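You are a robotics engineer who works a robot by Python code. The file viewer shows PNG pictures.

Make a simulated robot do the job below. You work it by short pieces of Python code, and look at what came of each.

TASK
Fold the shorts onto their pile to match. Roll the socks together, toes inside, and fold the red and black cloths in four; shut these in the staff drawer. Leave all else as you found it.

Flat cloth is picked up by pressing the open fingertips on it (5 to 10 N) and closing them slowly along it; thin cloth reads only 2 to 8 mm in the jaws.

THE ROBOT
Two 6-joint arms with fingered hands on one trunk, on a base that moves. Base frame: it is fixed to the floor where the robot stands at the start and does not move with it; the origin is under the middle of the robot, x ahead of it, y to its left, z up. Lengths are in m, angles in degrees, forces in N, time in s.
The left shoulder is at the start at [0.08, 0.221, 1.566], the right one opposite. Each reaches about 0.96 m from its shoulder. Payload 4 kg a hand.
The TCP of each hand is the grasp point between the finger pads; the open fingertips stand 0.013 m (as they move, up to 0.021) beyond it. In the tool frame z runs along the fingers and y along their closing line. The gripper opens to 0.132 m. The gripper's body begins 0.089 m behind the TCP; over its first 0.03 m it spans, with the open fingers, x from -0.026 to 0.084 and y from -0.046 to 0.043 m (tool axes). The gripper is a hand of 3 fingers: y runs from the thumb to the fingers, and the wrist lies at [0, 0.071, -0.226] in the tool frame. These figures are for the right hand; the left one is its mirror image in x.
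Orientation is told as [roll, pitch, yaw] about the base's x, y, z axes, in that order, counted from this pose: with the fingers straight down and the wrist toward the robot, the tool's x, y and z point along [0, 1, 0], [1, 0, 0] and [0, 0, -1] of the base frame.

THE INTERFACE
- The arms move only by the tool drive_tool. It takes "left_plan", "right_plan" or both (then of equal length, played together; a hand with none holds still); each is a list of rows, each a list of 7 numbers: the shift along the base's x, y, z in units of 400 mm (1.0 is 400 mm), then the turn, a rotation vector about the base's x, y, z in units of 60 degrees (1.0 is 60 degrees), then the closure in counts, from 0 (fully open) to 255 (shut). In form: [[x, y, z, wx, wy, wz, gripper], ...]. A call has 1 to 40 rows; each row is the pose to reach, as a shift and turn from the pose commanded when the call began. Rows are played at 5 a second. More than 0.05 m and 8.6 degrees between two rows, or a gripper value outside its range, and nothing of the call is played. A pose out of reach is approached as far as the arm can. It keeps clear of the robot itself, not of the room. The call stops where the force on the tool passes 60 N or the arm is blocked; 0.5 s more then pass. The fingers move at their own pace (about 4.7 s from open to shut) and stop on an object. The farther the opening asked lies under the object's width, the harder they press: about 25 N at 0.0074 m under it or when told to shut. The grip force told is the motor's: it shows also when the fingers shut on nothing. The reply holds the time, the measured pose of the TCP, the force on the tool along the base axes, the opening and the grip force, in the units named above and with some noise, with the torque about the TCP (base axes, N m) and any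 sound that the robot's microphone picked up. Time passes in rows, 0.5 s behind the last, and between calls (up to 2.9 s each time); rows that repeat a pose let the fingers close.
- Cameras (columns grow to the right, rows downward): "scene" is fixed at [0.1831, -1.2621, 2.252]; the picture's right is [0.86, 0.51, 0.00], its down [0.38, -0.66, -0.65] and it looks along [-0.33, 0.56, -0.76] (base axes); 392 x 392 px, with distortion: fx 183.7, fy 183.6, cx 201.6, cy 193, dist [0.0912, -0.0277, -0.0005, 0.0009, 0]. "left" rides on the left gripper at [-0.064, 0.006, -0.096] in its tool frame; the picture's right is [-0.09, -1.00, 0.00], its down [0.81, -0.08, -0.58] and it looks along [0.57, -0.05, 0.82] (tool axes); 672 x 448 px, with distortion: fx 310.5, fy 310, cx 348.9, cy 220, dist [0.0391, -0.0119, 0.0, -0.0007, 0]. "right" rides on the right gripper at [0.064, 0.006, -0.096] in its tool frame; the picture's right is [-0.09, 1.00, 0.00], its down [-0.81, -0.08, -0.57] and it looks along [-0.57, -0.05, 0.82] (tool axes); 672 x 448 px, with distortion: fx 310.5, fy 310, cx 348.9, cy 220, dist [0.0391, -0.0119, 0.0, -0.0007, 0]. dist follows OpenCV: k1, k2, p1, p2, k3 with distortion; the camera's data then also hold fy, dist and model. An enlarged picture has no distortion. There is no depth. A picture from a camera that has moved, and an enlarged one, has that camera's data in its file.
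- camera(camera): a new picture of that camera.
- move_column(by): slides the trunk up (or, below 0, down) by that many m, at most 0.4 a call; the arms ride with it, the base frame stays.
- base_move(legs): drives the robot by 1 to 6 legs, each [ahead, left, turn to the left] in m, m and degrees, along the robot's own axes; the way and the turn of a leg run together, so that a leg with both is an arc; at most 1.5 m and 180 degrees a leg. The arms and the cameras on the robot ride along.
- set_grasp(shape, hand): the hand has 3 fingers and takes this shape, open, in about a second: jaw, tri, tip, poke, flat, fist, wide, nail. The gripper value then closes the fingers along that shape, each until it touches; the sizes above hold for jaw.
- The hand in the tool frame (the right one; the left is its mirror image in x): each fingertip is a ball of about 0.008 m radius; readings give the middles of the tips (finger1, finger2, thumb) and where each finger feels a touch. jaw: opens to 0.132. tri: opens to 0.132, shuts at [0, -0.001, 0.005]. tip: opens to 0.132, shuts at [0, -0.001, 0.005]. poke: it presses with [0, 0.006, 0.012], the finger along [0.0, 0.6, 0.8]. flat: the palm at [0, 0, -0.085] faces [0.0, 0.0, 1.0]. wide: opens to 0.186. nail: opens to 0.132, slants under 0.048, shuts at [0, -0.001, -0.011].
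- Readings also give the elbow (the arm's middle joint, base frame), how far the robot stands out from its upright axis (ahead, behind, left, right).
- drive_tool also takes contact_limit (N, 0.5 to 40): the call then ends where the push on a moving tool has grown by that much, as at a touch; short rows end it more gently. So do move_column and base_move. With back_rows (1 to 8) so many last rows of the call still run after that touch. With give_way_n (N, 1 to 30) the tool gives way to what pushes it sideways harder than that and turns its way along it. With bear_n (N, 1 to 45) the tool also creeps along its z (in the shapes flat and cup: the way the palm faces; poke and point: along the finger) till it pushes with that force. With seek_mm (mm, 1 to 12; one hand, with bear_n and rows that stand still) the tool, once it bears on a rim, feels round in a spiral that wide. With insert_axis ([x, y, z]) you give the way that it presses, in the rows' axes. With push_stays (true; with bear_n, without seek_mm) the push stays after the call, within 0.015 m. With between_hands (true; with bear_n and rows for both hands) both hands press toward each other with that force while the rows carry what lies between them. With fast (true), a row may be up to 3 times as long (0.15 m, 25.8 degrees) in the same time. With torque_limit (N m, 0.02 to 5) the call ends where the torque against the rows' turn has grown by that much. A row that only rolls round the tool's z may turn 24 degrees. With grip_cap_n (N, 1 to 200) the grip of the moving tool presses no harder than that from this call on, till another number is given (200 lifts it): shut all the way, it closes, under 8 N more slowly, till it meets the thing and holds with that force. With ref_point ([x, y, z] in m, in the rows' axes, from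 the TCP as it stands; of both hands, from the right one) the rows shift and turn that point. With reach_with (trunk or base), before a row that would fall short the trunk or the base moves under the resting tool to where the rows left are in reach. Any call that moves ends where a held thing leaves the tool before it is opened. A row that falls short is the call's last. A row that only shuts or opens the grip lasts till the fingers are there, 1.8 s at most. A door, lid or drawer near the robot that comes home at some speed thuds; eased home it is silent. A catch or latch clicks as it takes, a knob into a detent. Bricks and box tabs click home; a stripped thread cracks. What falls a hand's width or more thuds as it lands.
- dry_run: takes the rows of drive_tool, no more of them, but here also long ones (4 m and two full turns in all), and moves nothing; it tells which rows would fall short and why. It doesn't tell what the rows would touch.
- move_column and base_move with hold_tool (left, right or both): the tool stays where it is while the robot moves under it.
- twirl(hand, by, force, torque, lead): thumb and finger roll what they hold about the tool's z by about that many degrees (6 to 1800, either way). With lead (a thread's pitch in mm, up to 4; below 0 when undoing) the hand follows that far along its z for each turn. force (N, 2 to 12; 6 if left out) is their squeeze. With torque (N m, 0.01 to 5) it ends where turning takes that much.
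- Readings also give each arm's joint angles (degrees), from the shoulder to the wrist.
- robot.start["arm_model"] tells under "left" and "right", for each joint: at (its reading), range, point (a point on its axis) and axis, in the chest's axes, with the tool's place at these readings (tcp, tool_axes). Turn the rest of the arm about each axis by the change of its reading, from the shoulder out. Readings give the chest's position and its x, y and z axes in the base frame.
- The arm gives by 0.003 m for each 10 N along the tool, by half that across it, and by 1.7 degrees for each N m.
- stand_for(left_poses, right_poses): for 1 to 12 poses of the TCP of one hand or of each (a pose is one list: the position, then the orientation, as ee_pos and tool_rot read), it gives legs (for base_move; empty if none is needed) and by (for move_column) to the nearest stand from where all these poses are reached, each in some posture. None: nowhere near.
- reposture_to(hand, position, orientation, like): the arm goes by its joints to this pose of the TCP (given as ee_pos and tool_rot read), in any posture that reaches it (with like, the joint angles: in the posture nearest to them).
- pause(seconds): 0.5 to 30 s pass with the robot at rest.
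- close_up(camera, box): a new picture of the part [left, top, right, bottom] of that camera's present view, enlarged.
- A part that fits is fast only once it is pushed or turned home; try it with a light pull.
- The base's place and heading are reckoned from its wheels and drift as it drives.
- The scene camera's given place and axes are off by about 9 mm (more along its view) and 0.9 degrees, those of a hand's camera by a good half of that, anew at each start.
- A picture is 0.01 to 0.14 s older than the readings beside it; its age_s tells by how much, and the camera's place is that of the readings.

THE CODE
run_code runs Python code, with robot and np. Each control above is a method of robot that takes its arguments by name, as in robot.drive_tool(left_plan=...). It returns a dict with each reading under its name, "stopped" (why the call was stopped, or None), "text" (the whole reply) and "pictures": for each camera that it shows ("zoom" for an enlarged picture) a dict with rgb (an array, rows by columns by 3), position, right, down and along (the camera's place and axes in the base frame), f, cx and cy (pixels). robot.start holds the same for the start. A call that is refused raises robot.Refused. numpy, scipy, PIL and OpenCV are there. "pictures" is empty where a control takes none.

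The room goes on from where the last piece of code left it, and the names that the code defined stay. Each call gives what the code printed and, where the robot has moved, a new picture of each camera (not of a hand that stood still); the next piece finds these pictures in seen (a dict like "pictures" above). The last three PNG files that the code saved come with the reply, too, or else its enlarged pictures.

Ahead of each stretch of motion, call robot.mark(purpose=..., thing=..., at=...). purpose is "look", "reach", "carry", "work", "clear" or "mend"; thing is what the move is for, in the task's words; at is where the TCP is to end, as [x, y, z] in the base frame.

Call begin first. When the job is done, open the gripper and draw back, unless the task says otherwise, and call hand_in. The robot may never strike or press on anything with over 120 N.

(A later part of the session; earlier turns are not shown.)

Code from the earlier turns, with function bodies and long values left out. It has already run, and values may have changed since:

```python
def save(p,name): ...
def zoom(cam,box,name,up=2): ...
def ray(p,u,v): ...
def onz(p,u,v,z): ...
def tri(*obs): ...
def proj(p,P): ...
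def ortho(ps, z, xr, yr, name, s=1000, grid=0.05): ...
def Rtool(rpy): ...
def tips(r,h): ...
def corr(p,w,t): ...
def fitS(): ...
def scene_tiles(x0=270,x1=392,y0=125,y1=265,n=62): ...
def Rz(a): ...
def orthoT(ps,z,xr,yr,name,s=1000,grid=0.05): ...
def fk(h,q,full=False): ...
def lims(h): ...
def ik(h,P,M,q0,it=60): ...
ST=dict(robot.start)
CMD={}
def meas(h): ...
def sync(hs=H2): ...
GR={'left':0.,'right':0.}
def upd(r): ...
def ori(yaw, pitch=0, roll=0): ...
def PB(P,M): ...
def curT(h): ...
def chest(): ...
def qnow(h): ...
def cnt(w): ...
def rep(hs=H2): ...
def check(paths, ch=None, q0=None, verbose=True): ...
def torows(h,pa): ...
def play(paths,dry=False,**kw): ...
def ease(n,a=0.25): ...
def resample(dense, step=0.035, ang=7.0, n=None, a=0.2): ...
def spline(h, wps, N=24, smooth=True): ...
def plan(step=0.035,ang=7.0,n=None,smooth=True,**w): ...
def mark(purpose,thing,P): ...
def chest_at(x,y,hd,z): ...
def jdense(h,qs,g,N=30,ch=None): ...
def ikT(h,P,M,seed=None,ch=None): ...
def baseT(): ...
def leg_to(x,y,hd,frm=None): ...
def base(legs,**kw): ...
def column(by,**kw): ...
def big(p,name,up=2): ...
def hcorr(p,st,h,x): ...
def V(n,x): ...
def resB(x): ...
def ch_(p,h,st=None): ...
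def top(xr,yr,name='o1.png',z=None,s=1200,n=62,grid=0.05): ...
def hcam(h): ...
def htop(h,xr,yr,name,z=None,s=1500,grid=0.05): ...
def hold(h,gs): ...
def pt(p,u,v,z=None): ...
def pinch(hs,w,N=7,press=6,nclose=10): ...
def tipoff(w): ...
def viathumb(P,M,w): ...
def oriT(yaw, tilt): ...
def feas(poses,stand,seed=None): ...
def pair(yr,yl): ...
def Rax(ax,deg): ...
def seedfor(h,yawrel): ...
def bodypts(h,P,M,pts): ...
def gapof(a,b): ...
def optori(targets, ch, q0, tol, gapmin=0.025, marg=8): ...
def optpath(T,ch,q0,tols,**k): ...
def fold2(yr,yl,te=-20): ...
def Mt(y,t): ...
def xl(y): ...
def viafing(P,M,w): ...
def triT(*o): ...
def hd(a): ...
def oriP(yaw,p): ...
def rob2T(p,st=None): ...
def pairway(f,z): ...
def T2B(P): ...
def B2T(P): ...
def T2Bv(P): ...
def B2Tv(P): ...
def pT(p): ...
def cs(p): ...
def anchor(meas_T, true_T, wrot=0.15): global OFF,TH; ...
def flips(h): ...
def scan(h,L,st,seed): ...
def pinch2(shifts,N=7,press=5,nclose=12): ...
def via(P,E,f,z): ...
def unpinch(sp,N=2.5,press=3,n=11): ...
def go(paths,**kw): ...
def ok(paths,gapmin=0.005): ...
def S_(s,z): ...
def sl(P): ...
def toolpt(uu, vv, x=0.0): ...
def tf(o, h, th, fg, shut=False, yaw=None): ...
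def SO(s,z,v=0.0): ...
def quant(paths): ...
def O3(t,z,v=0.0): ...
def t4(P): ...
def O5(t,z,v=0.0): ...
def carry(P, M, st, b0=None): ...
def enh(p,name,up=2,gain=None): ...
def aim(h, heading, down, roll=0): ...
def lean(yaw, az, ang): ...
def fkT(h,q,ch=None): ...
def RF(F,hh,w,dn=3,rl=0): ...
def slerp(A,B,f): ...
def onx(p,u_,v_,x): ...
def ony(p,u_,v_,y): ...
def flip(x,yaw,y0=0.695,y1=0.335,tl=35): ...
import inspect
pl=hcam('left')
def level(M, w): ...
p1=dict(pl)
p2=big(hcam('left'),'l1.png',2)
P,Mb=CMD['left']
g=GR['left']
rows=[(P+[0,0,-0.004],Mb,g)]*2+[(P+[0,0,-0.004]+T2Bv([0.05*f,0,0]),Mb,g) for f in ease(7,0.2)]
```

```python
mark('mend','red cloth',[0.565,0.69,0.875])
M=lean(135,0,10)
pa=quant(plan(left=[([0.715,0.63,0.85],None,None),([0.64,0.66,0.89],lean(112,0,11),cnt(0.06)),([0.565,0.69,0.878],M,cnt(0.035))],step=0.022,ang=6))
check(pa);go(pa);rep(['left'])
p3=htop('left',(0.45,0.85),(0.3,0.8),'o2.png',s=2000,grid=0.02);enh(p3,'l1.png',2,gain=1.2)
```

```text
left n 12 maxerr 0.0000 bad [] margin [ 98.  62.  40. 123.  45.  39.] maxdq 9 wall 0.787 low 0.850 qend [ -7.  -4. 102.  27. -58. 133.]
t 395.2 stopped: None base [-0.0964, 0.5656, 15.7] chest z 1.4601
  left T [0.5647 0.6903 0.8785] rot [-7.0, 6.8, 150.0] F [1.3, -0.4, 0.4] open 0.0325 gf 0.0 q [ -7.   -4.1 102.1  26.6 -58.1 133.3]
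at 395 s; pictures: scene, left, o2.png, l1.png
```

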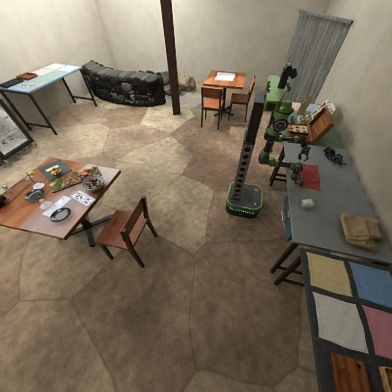

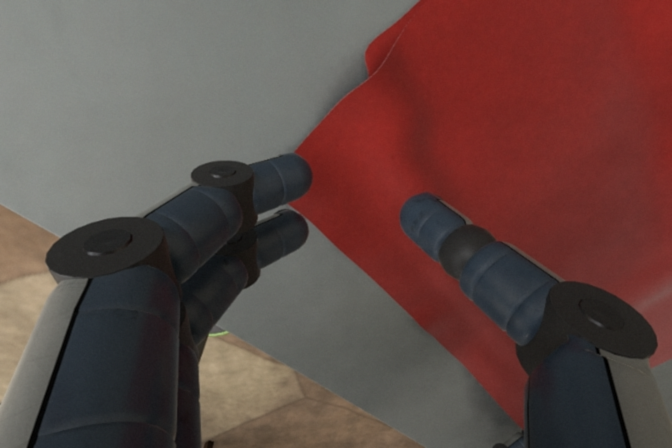

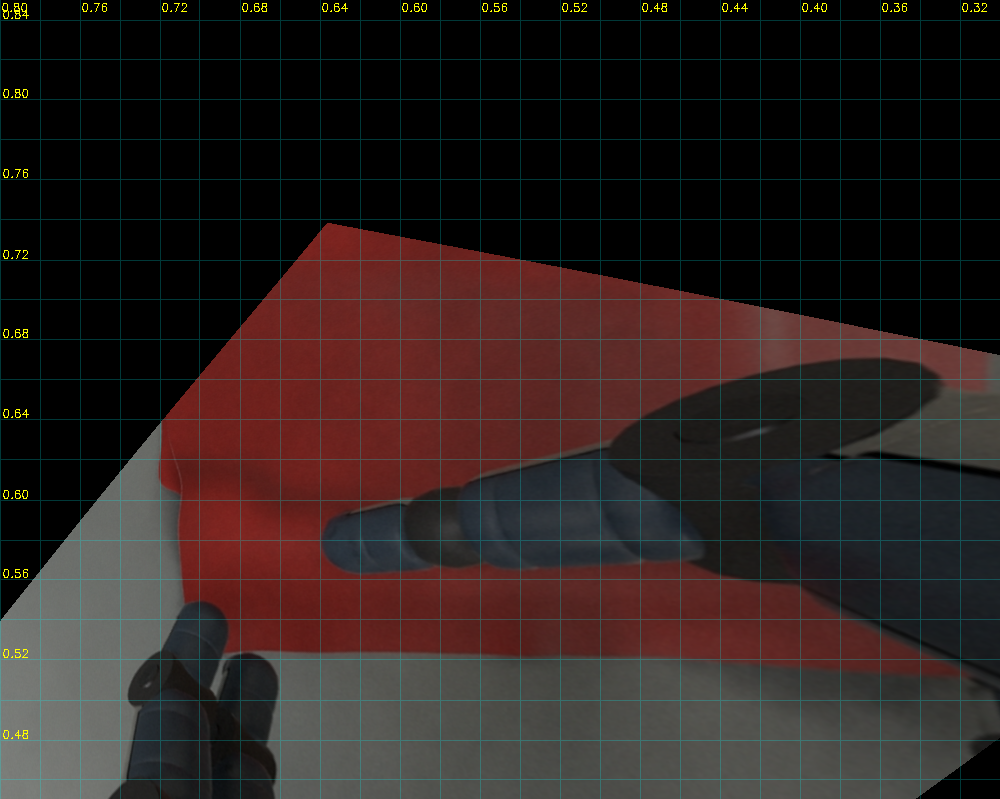

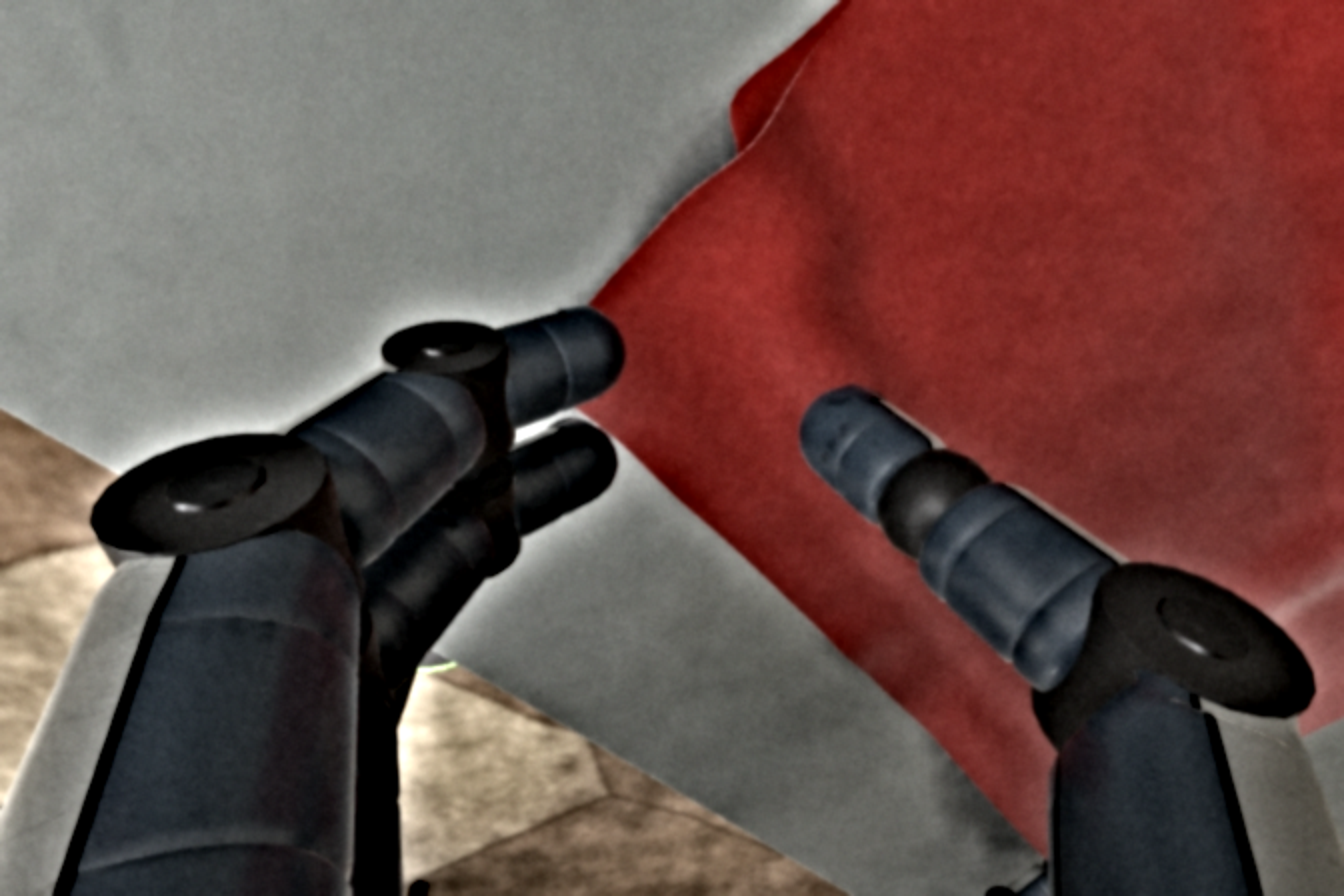

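```python
mark('mend','red cloth',[0.555,0.670,0.813])
M=ori(125)
F=np.array([0.5415,0.689,0]);P=F-hd(125)*tipoff(0.034);P[2]=0.821
pa=quant(plan(left=[([0.558,0.675,0.845],M,None),(P,M,None)],step=0.018,ang=5))
check(pa);go(pa);rep(['left'])
p3=htop('left',(0.48,0.68),(0.58,0.76),'o2.png',s=4000,grid=0.02);enh(p3,'l1.png',2,gain=1.2)
```

```text
left n 6 maxerr 0.0000 bad [] margin [ 99.  63.  47. 132.  48.  40.] maxdq 3 wall 0.626 low 0.844 qend [ -8.   3.  87.  32. -63. 125.]
t 396.9 stopped: None base [-0.0964, 0.5656, 15.7] chest z 1.4601
  left T [0.5557 0.6686 0.8214] rot [-0.1, -0.3, 140.3] F [-0.8, 0.2, 0.7] open 0.0347 gf 0.0 q [ -8.4   2.3  87.6  31.2 -63.9 125.7]
at 397 s; pictures: scene, left, o2.png, l1.png
```

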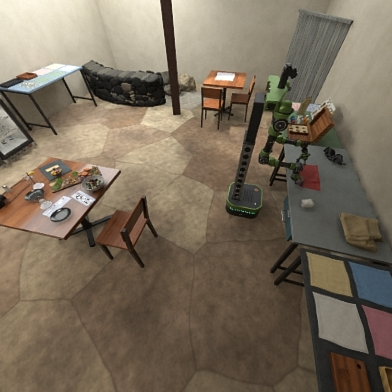

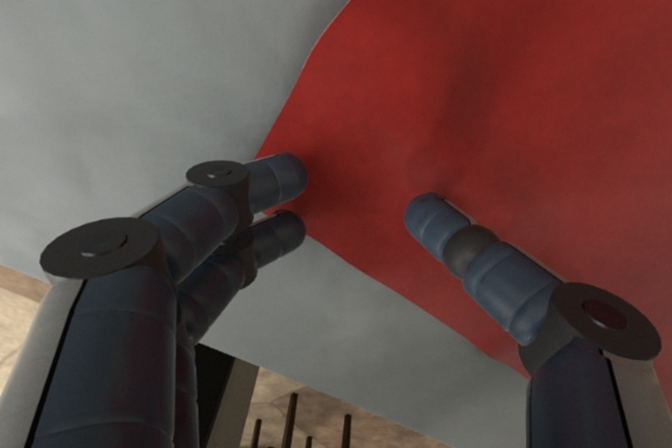

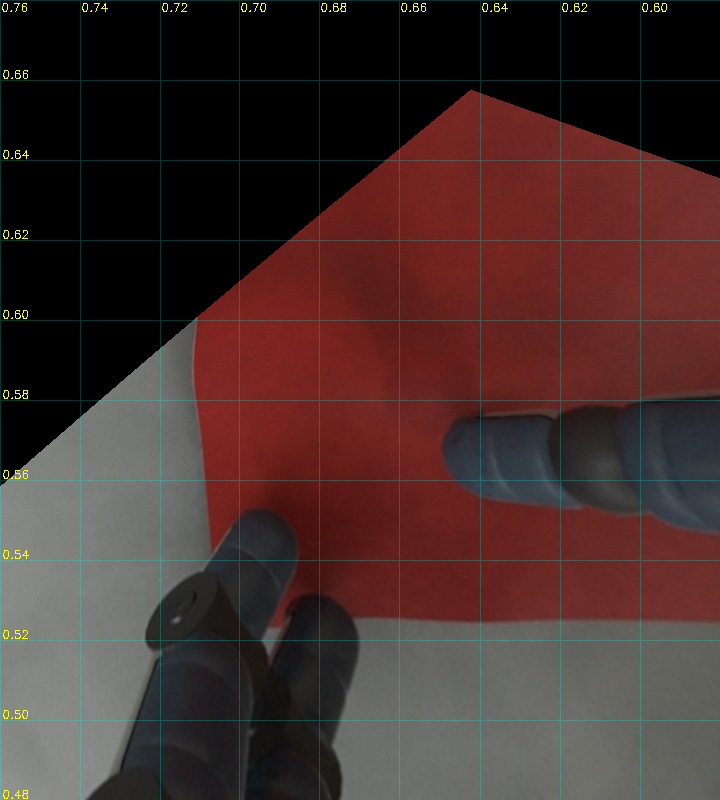

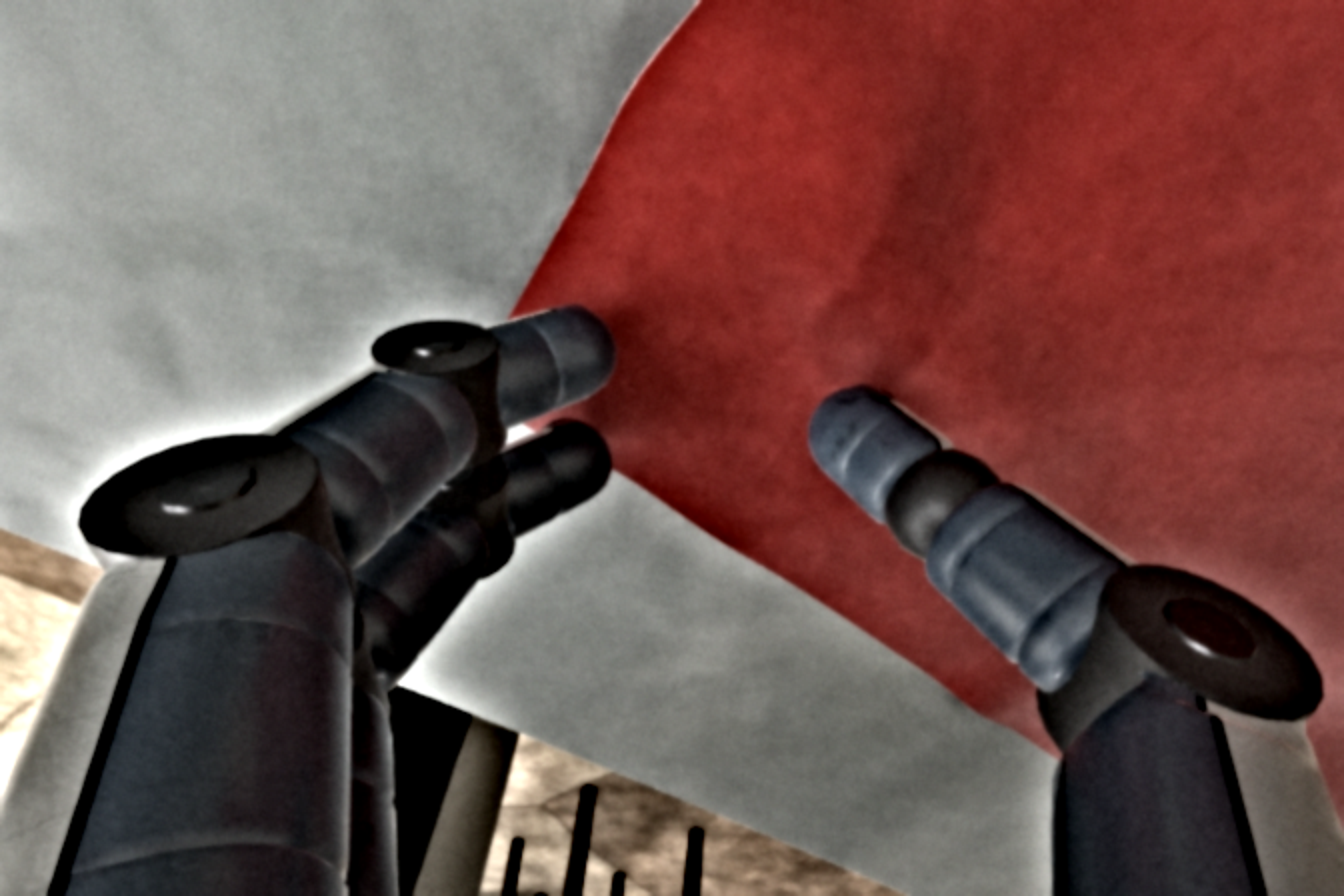

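```python
P,Mb=CMD['left'];CMD['left']=(P,Mb)
r=pinch2({'left':hd(305)*0.0175},N=8,press=4,nclose=10)
enh(hcam('left'),'l1.png',2,gain=1.2)
```

```text
STOP stopped in row 8 (left hand): the held thing left the tool; the commanded pose is now the measured one
t 399.1 stopped: stopped in row 8 (left hand): the held thing left the tool; the commanded pose is now the measured one base [-0.0963, 0.5656, 15.7] chest z 1.4602
  left T [0.5594 0.6645 0.8145] rot [-0.2, -0.2, 140.3] F [0.2, 0.7, 6.3] open 0.0194 gf 0.1 q [ -8.8   3.1  85.4  31.4 -62.3 125.2]
[[[-0.011, 0.0155, 0.004], [0.0123, 0.0151, 0.0042], [0.0003, -0.016, 0.0025]]]
at 399 s; pictures: scene, left, l1.png
```

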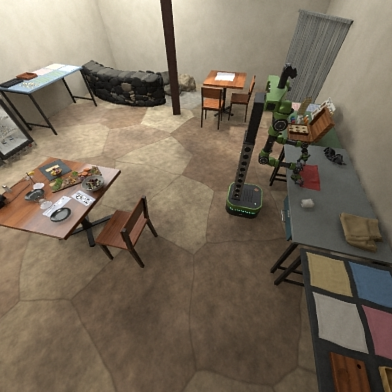

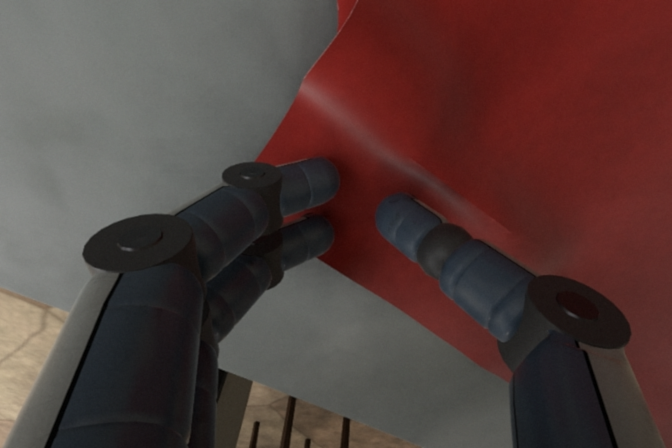

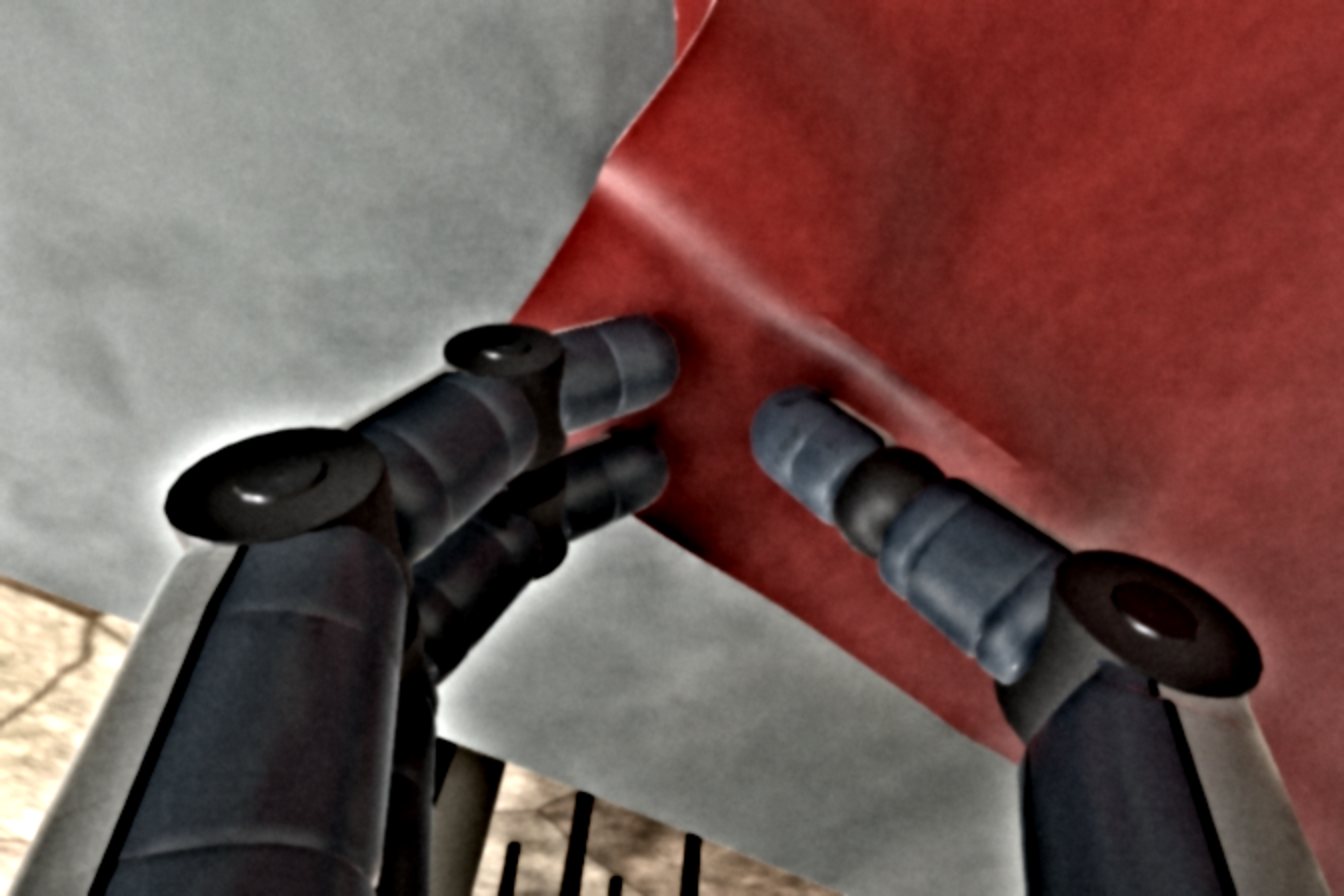

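```python
p4=htop('left',(0.48,0.68),(0.58,0.76),'o2.png',s=4000,grid=0.02)
print(B2T(tips(ST,'left')).round(4))
z=zoom('scene',[296,150,326,180],'z1.png',2)
```

```text
[[0.5596 0.6836 0.8106]
 [0.5407 0.6699 0.8103]
 [0.5683 0.6512 0.8119]]
at 399 s; pictures: o2.png, z1.png
```

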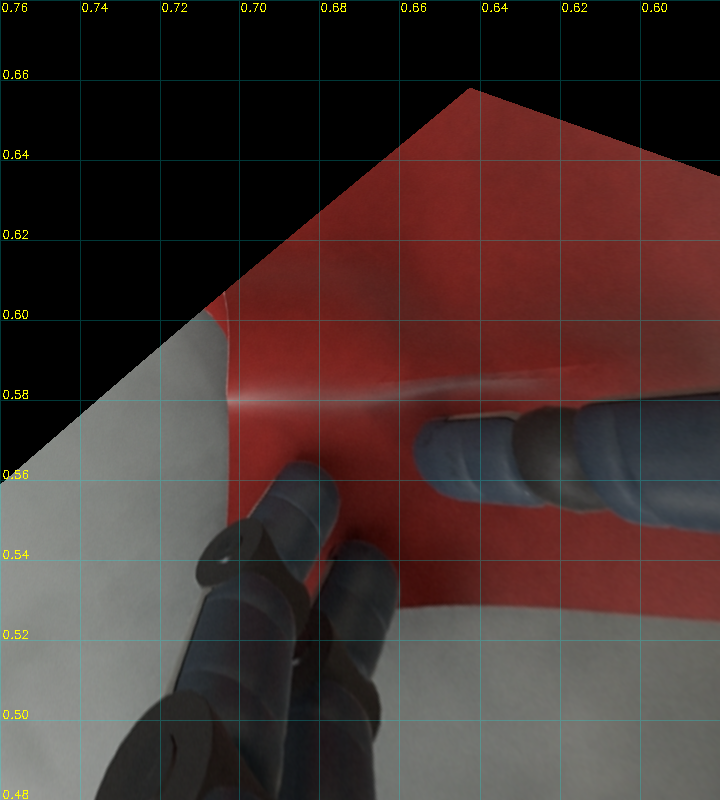

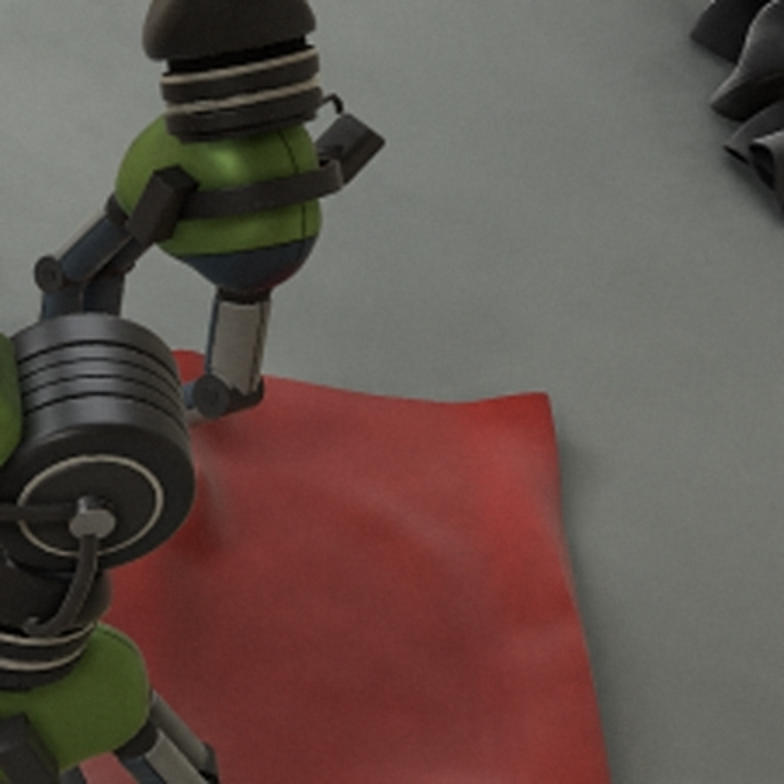

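```python
print({k:v for k,v in ST.items() if 'left' in k and k!='pictures'})
print(r['text'][:1500])
```

```text
{'left_ee_pos': [0.3721, 0.7998, 0.8145], 'left_tool_rot': [-0.2, -0.2, 140.3], 'left_ft_force': [0.2, 0.7, 6.3], 'left_torque': [-0.19, -0.03, -0.02], 'left_opening': 0.0194, 'left_gripper_force': 0.1, 'left_shape': 'jaw', 'left_fingertips': [[-0.011, 0.0155, 0.004], [0.0123, 0.0151, 0.0042], [0.0003, -0.016, 0.0025]], 'left_joint angles': [-8.8, 3.1, 0.0, 85.4, 31.4, -62.3, 125.2], 'left_elbow': [-0.022, 0.804, 1.088], 'trunk travel left (down, up)': [-0.713, 0.127], "left joints allow a turn about the tool's z of": [100.0, -30.0], 'left_mean force': [2.59, -0.19, 1.33], 'stopped in row 5 (left hand)': "the force on the tool changed by as much as was asked; the commanded pose now lies on the row's line, as far along as the tool got", 'left_touch': [[-0.0104, 0.036, 0.0092], None, None], 'stopped in row 11 (left hand)': "the force on the tool changed by as much as was asked; the commanded pose now lies on the row's line, as far along as the tool got", 'stopped in row 8 (left hand)': 'the held thing left the tool; the commanded pose is now the measured one'}
time: 399.1
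left_ee_pos: [0.3721, 0.7998, 0.8145]
left_tool_rot: [-0.2, -0.2, 140.3]
left_ft_force: [0.2, 0.7, 6.3]
left_torque: [-0.19, -0.03, -0.02]
left_opening: 0.0194
left_gripper_force: 0.1
left_shape: jaw
left_fingertips: [[-0.011, 0.0155, 0.004], [0.0123, 0.0151, 0.0042], [0.0003, -0.016, 0.0025]]
left_joint angles: [-8.8, 3.1, 0.0, 85.4, 31.4, -62.3, 125.2]
left_elbow: [-0.022, 0.804, 1.088]
right_ee_pos: [0.4398, 0.4812, 0.8216]
right_tool_rot: [-0.3, -44.1, 15.4]
right_ft_force: [0.9, 0.8, 0.7]
right_torque: [-0.13, 0.22, -0.02]
right_opening: 0.0
right_gripper_force: 25.0
right_shape: jaw
right_fingertips: [[0.0123, 0.003, 0.0051], [-0.0116, 0.004, 0.006], [0.0004, -0.003, 0.0039]]
right_joint angles: [0.0, -10.5, 0.0, 98.3, -0.3, -83.7, 0.2]
right_elbow: [0.008, 0.364, 1.085]
left joints allow a turn about the tool's z of: [100.0, -30.0]
trunk travel left (down, up): [-0.713, 0.127]
robot x, y, heading: [-0.0963, 0.5656, 15.7]
stands out: [0.59, 0.29, 0.3, 0.29]
chest position: [-0.0964, 0.5634, 1.4602]
chest axes: [[0.9638, 0.2665, -0.001], [-0.2665, 0.9638, 0.0003], [0.001, -0.0001, 1.0]]
stopped in row 8 (left hand): the held thing left the tool; the commanded pose is now the measured one
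at 399 s; pictures: none, as the robot has not moved
```

```python
CMD['left']=meas('left');GR['left']=cnt(0.0194)
M=oriT(118,-0.8);w=0.048
F=np.array([0.548,0.686,0]);P=F-hd(118)*tipoff(w);P[2]=0.8185
P0=curT('left')[0]
pa=quant(plan(left=[(P0+[0,0,0.010],None,None),([P[0],P[1],0.826],M,cnt(w)),(P,M,cnt(w))],n=7))
go(pa);rep(['left']);print(B2T(tips(ST,'left')).round(4))
p4=htop('left',(0.48,0.68),(0.58,0.76),'o2.png',s=4000,grid=0.02)
```

```text
t 401.2 stopped: None base [-0.0964, 0.5656, 15.7] chest z 1.4601
  left T [0.5621 0.6585 0.8165] rot [0.2, -0.9, 133.5] F [-0.9, 0.2, 2.2] open 0.0466 gf 0.0 q [ -9.    5.   83.7  33.3 -66.6 119.7]
[[0.5573 0.6926 0.8125]
 [0.5369 0.6799 0.8123]
 [0.5781 0.6295 0.8116]]
at 401 s; pictures: scene, left, o2.png
```

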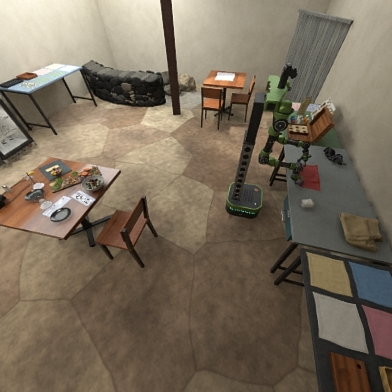

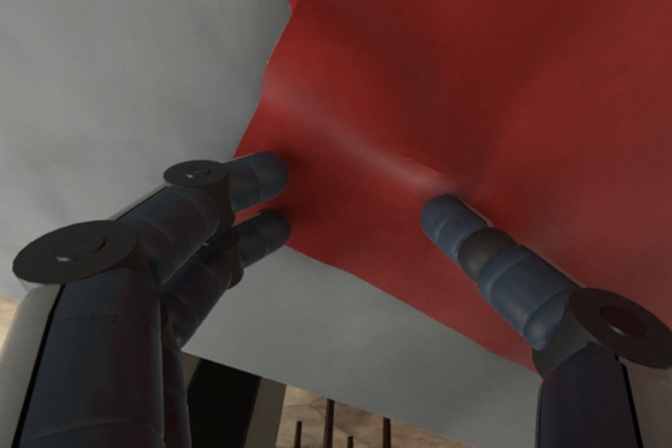

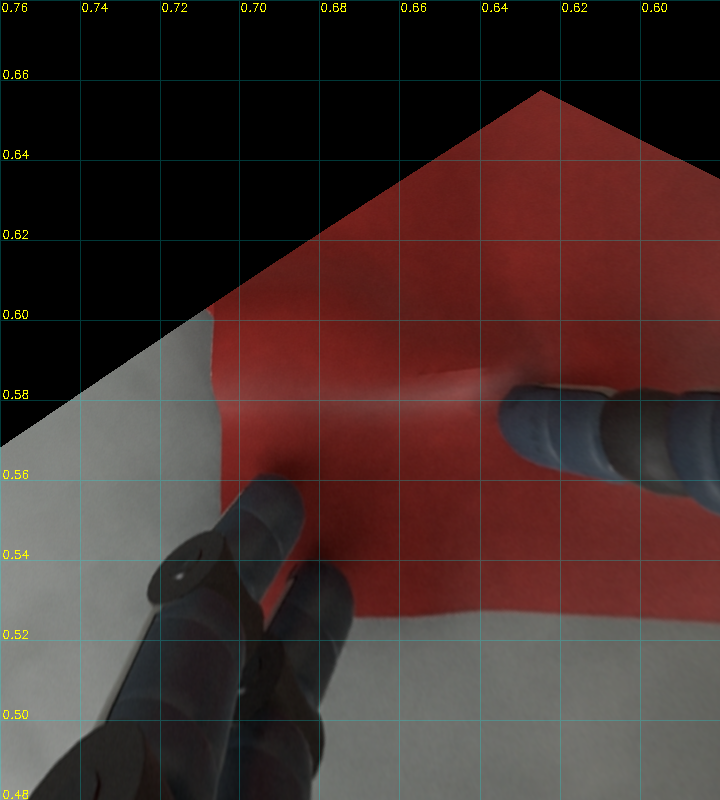

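```python
def pinch3(shifts,N=9,press=4,nclose=13):
    # as pinch2, but goes on closing if the call ends early on a stick-slip of the tips
    w0={h:ST[h+'_opening'] for h in shifts}
    r=pinch2(shifts,N,press,nclose)
    for k in range(2):
        if r['stopped'] and 'left the tool' in r['stopped'] and max(r[h+'_opening'] for h in shifts)>0.006:
            for h in shifts: GR[h]=cnt(r[h+'_opening'])
            f=max(r[h+'_opening']/w0[h] for h in shifts)
            r=pinch2({h:np.array(s)*r[h+'_opening']/w0[h] for h,s in shifts.items()},N,0,max(3,int(nclose*f)))
    return r
CMD['left']=meas('left')
r=pinch3({'left':hd(298)*0.022},N=9,press=4,nclose=13)
enh(hcam('left'),'l1.png',2,gain=1.2)
```

```text
t 405.1 stopped: None base [-0.0964, 0.5656, 15.7] chest z 1.4601
  left T [0.5728 0.6393 0.8121] rot [0.0, -1.0, 133.6] F [-2.4, 2.7, 9.4] open 0.0095 gf 25.6 q [-11.5   7.4  80.   32.6 -64.  121.1]
[[[-0.0115, 0.0072, 0.0019], [0.0113, 0.006, 0.002], [-0.0002, -0.0034, -0.0013]]]
at 405 s; pictures: scene, left, l1.png
```

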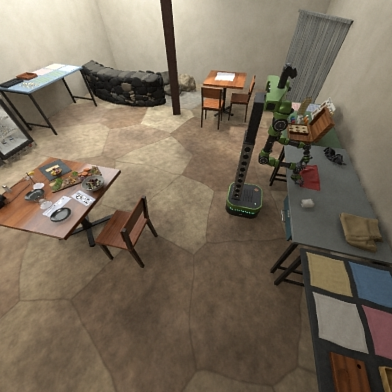

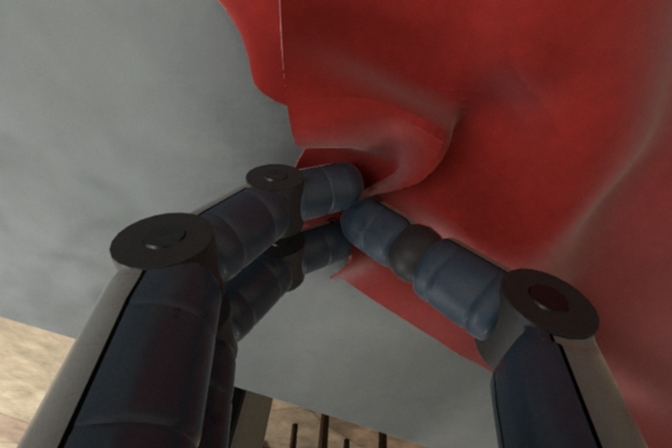

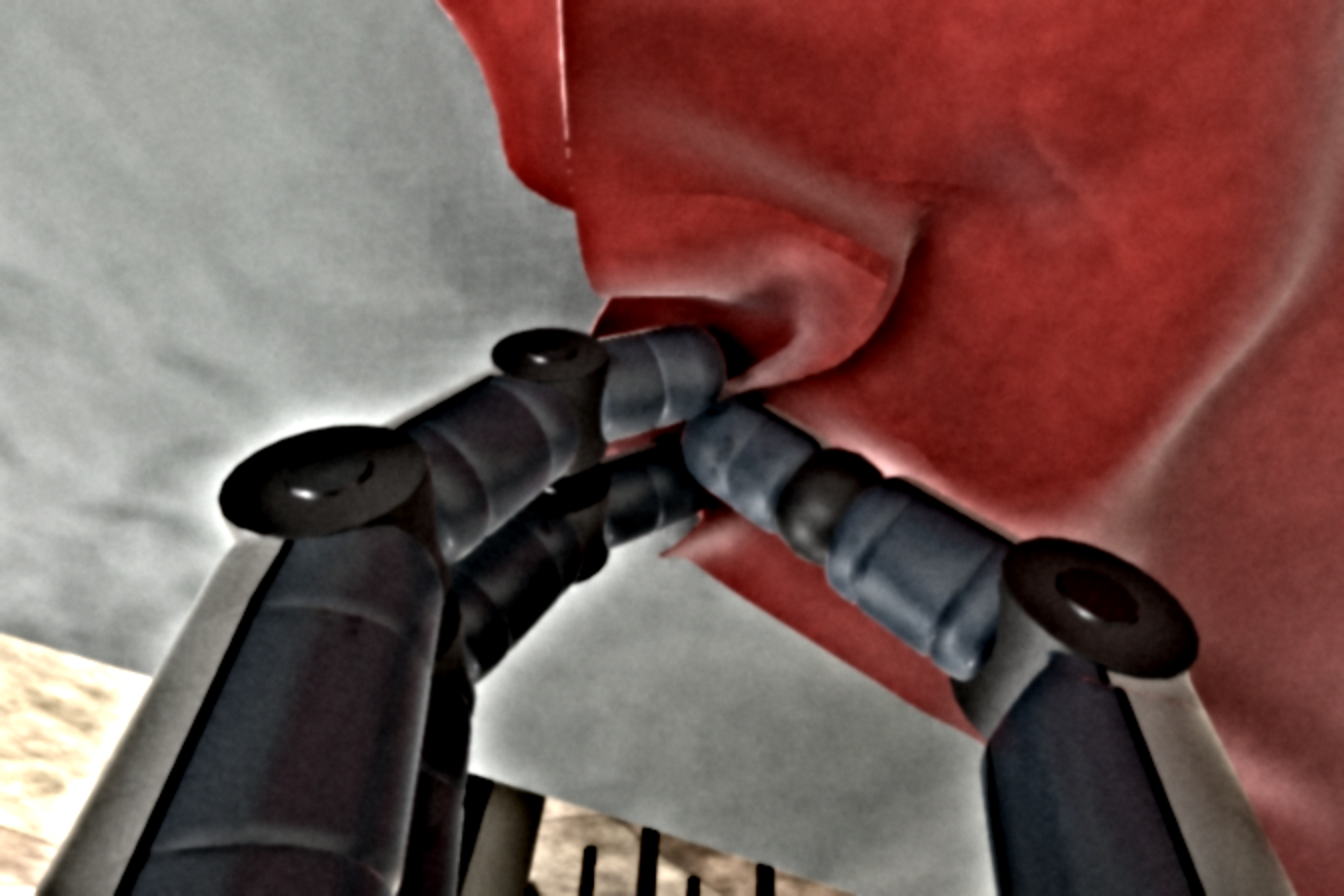

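```python
mark('mend','red cloth',[0.59,0.65,0.87])
CMD['left']=meas('left');CMD['right']=meas('right')
pa=plan(left=[([0.574,0.642,0.835],None,None),([0.585,0.65,0.87],lean(120,0,5),None)],right=[([0.543,0.339,0.84],None,None),([0.555,0.338,0.872],lean(0,0,46),None)],step=0.012)
check(pa);go(pa);rep(['left','right'])
enh(hcam('left'),'l1.png',2,gain=1.2);z=zoom('scene',[290,148,345,203],'z1.png',2)
```

```text
left n 7 maxerr 0.0000 bad [] margin [ 96.  71.  56. 131.  48.  49.] maxdq 2 wall 0.648 low 0.842 qend [-10.   5.  91.  32. -67. 123.]
right n 7 maxerr 0.0001 bad [] margin [107.  56.  42. 164.  25. 172.] maxdq 1 wall 0.579 low 0.807 qend [  0.  -9. 105.   0. -90.  -0.]
 arm gap 0.192
t 407.1 stopped: None base [-0.0964, 0.5656, 15.7] chest z 1.4601
  left T [0.5843 0.65   0.8662] rot [-4.3, 2.4, 135.1] F [0.9, -0.5, -0.6] open 0.0083 gf 25.1 q [-10.    4.5  91.8  31.7 -66.9 123.2]
  right T [0.5555 0.3382 0.8716] rot [0.0, -45.8, 15.7] F [0.4, 0.8, 0.1] open 0.0 gf 25.3 q [ 6.000e-01 -9.800e+00  1.055e+02  1.000e-01 -8.980e+01 -8.000e-01]
at 408 s; pictures: scene, right, left, l1.png, z1.png
```

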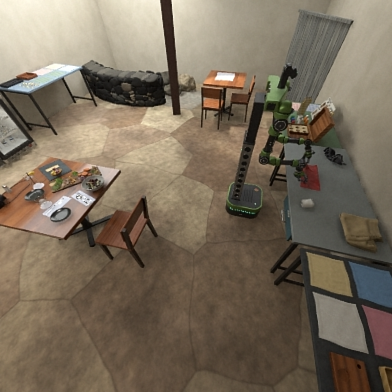

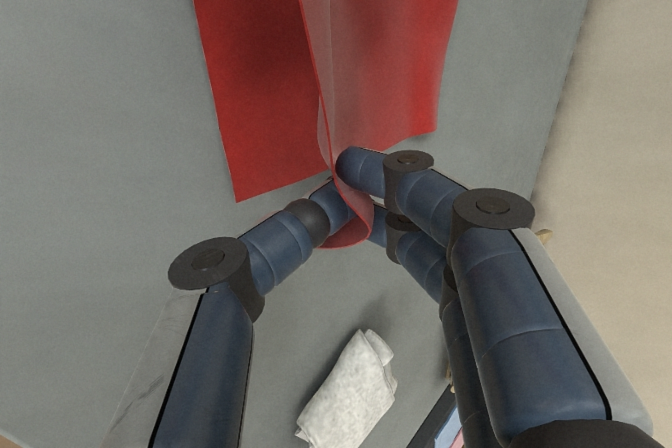

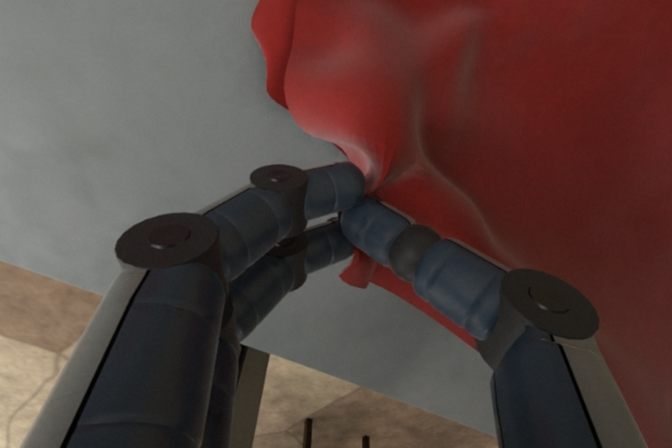

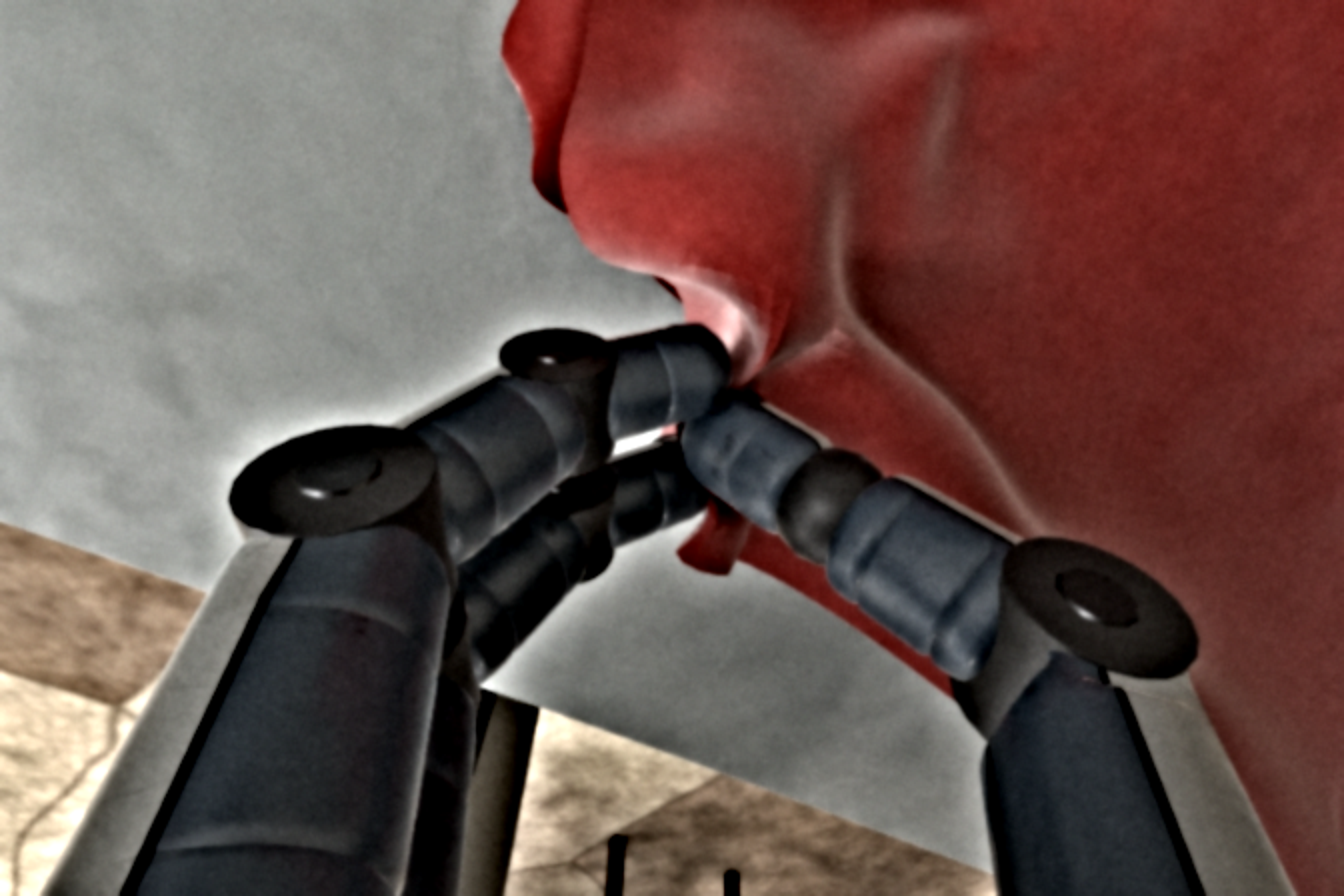

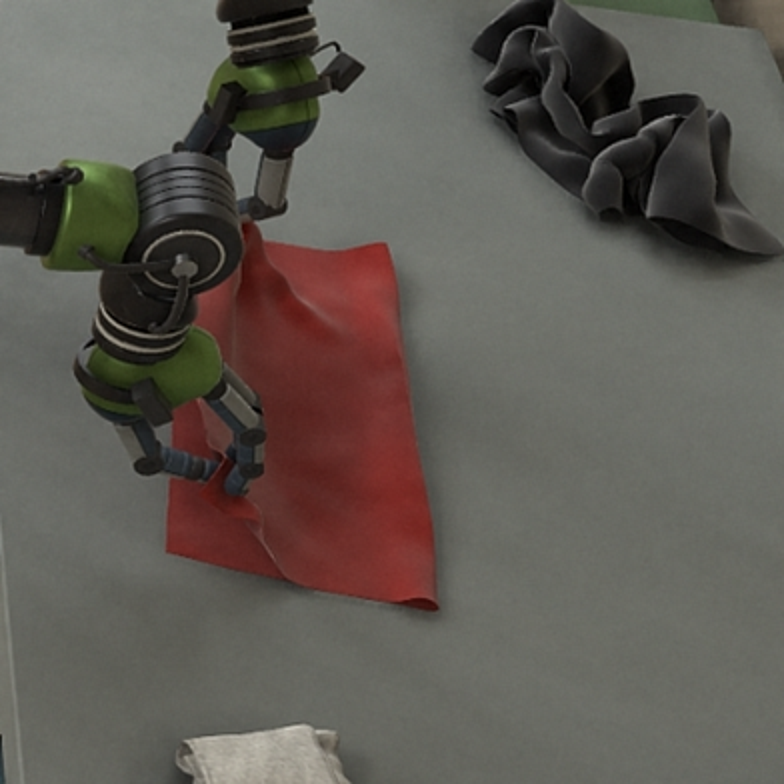

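```python
z1=zoom('right',[150,0,450,200],'z1.png',2)
z2=zoom('scene',[296,150,326,180],'z2.png',2)
htop('right',(0.45,0.85),(0.25,0.8),'o2.png',s=1600,grid=0.02)
```

```text
at 411 s; pictures: z1.png, z2.png, o2.png
```

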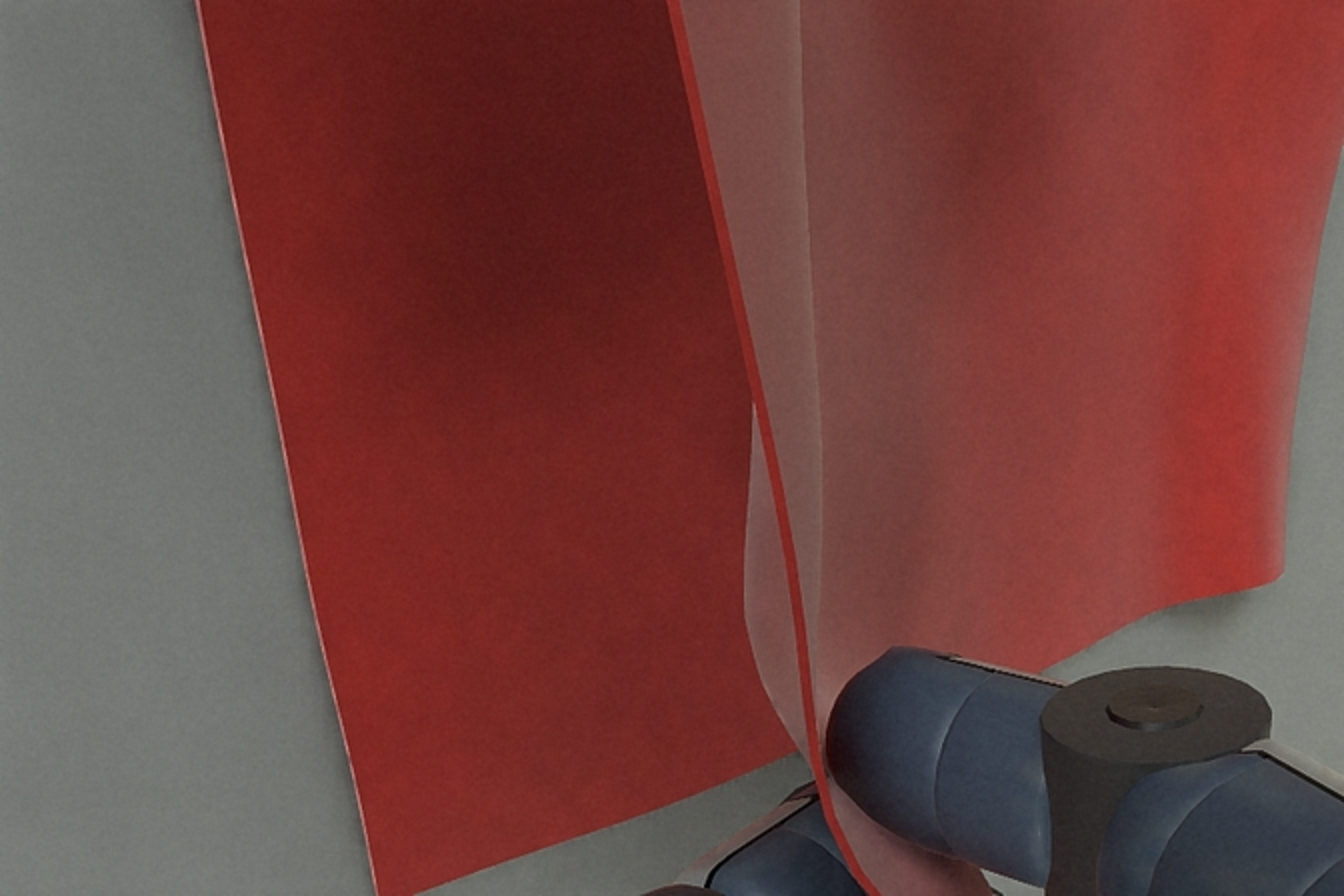

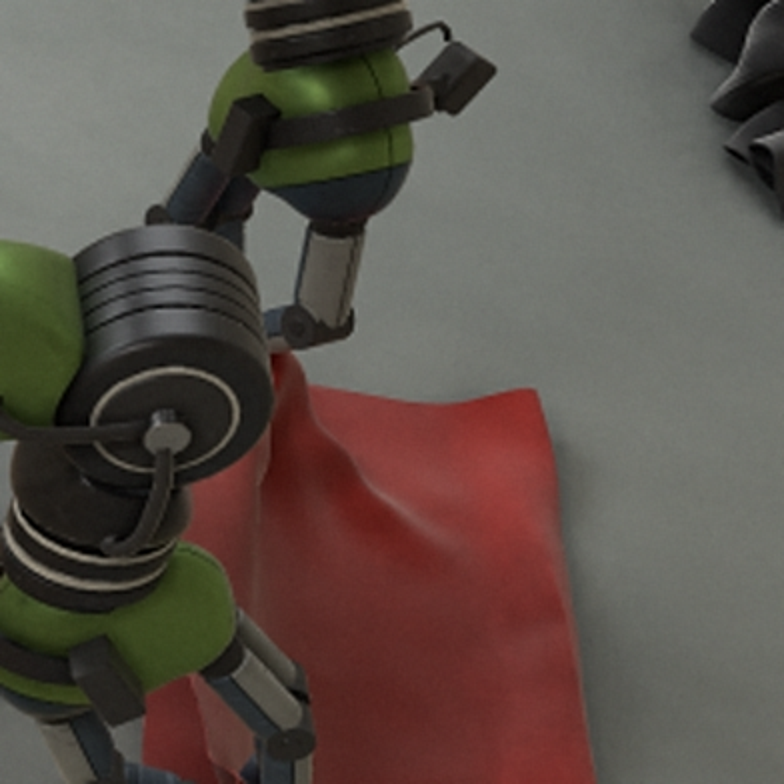

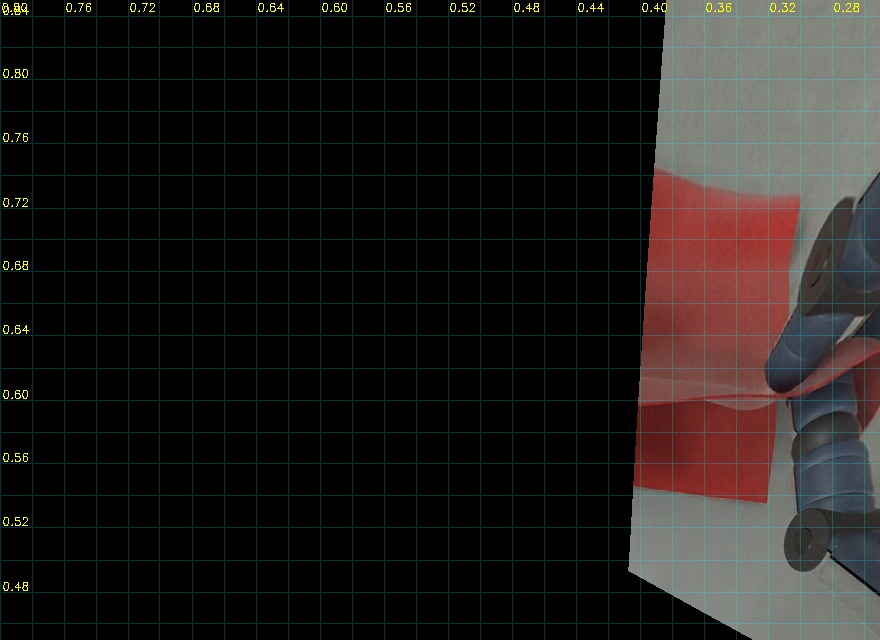

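```python
mark('mend','red cloth',[0.66,0.655,0.94])
pa=plan(left=[([0.615,0.653,0.91],lean(120,0,10),None),([0.66,0.655,0.94],lean(120,0,15),None)],right=[([0.585,0.338,0.92],lean(0,0,48),None),([0.635,0.338,0.96],lean(0,0,50),None)],step=0.018)
check(pa);go(pa);rep(['left','right'])
enh(hcam('left'),'l1.png',2,gain=1.2);z=zoom('scene',[290,145,345,200],'z1.png',2)
```

```text
left n 9 maxerr 0.0001 bad [] margin [ 97.  71.  52. 133.  47.  48.] maxdq 1 wall 0.705 low 0.897 qend [ -8.  11.  93.  31. -66. 121.]
right n 9 maxerr 0.0001 bad [] margin [107.  57.  38. 164.  16. 172.] maxdq 2 wall 0.654 low 0.858 qend [  0.   2. 107.   0. -99.  -0.]
 arm gap 0.200
t 413.1 stopped: None base [-0.0964, 0.5656, 15.7] chest z 1.4601
  left T [0.659  0.6546 0.9362] rot [-12.9, 7.6, 134.2] F [0.8, -1.7, -0.2] open 0.008 gf 25.4 q [ -8.4  10.4  93.9  31.8 -66.2 120.4]
  right T [0.6353 0.3378 0.9596] rot [0.3, -49.7, 15.3] F [0.5, 1.1, 0.0] open 0.0 gf 24.9 q [  0.6   1.4 107.5   0.3 -99.   -0.6]
at 413 s; pictures: scene, right, left, l1.png, z1.png
```

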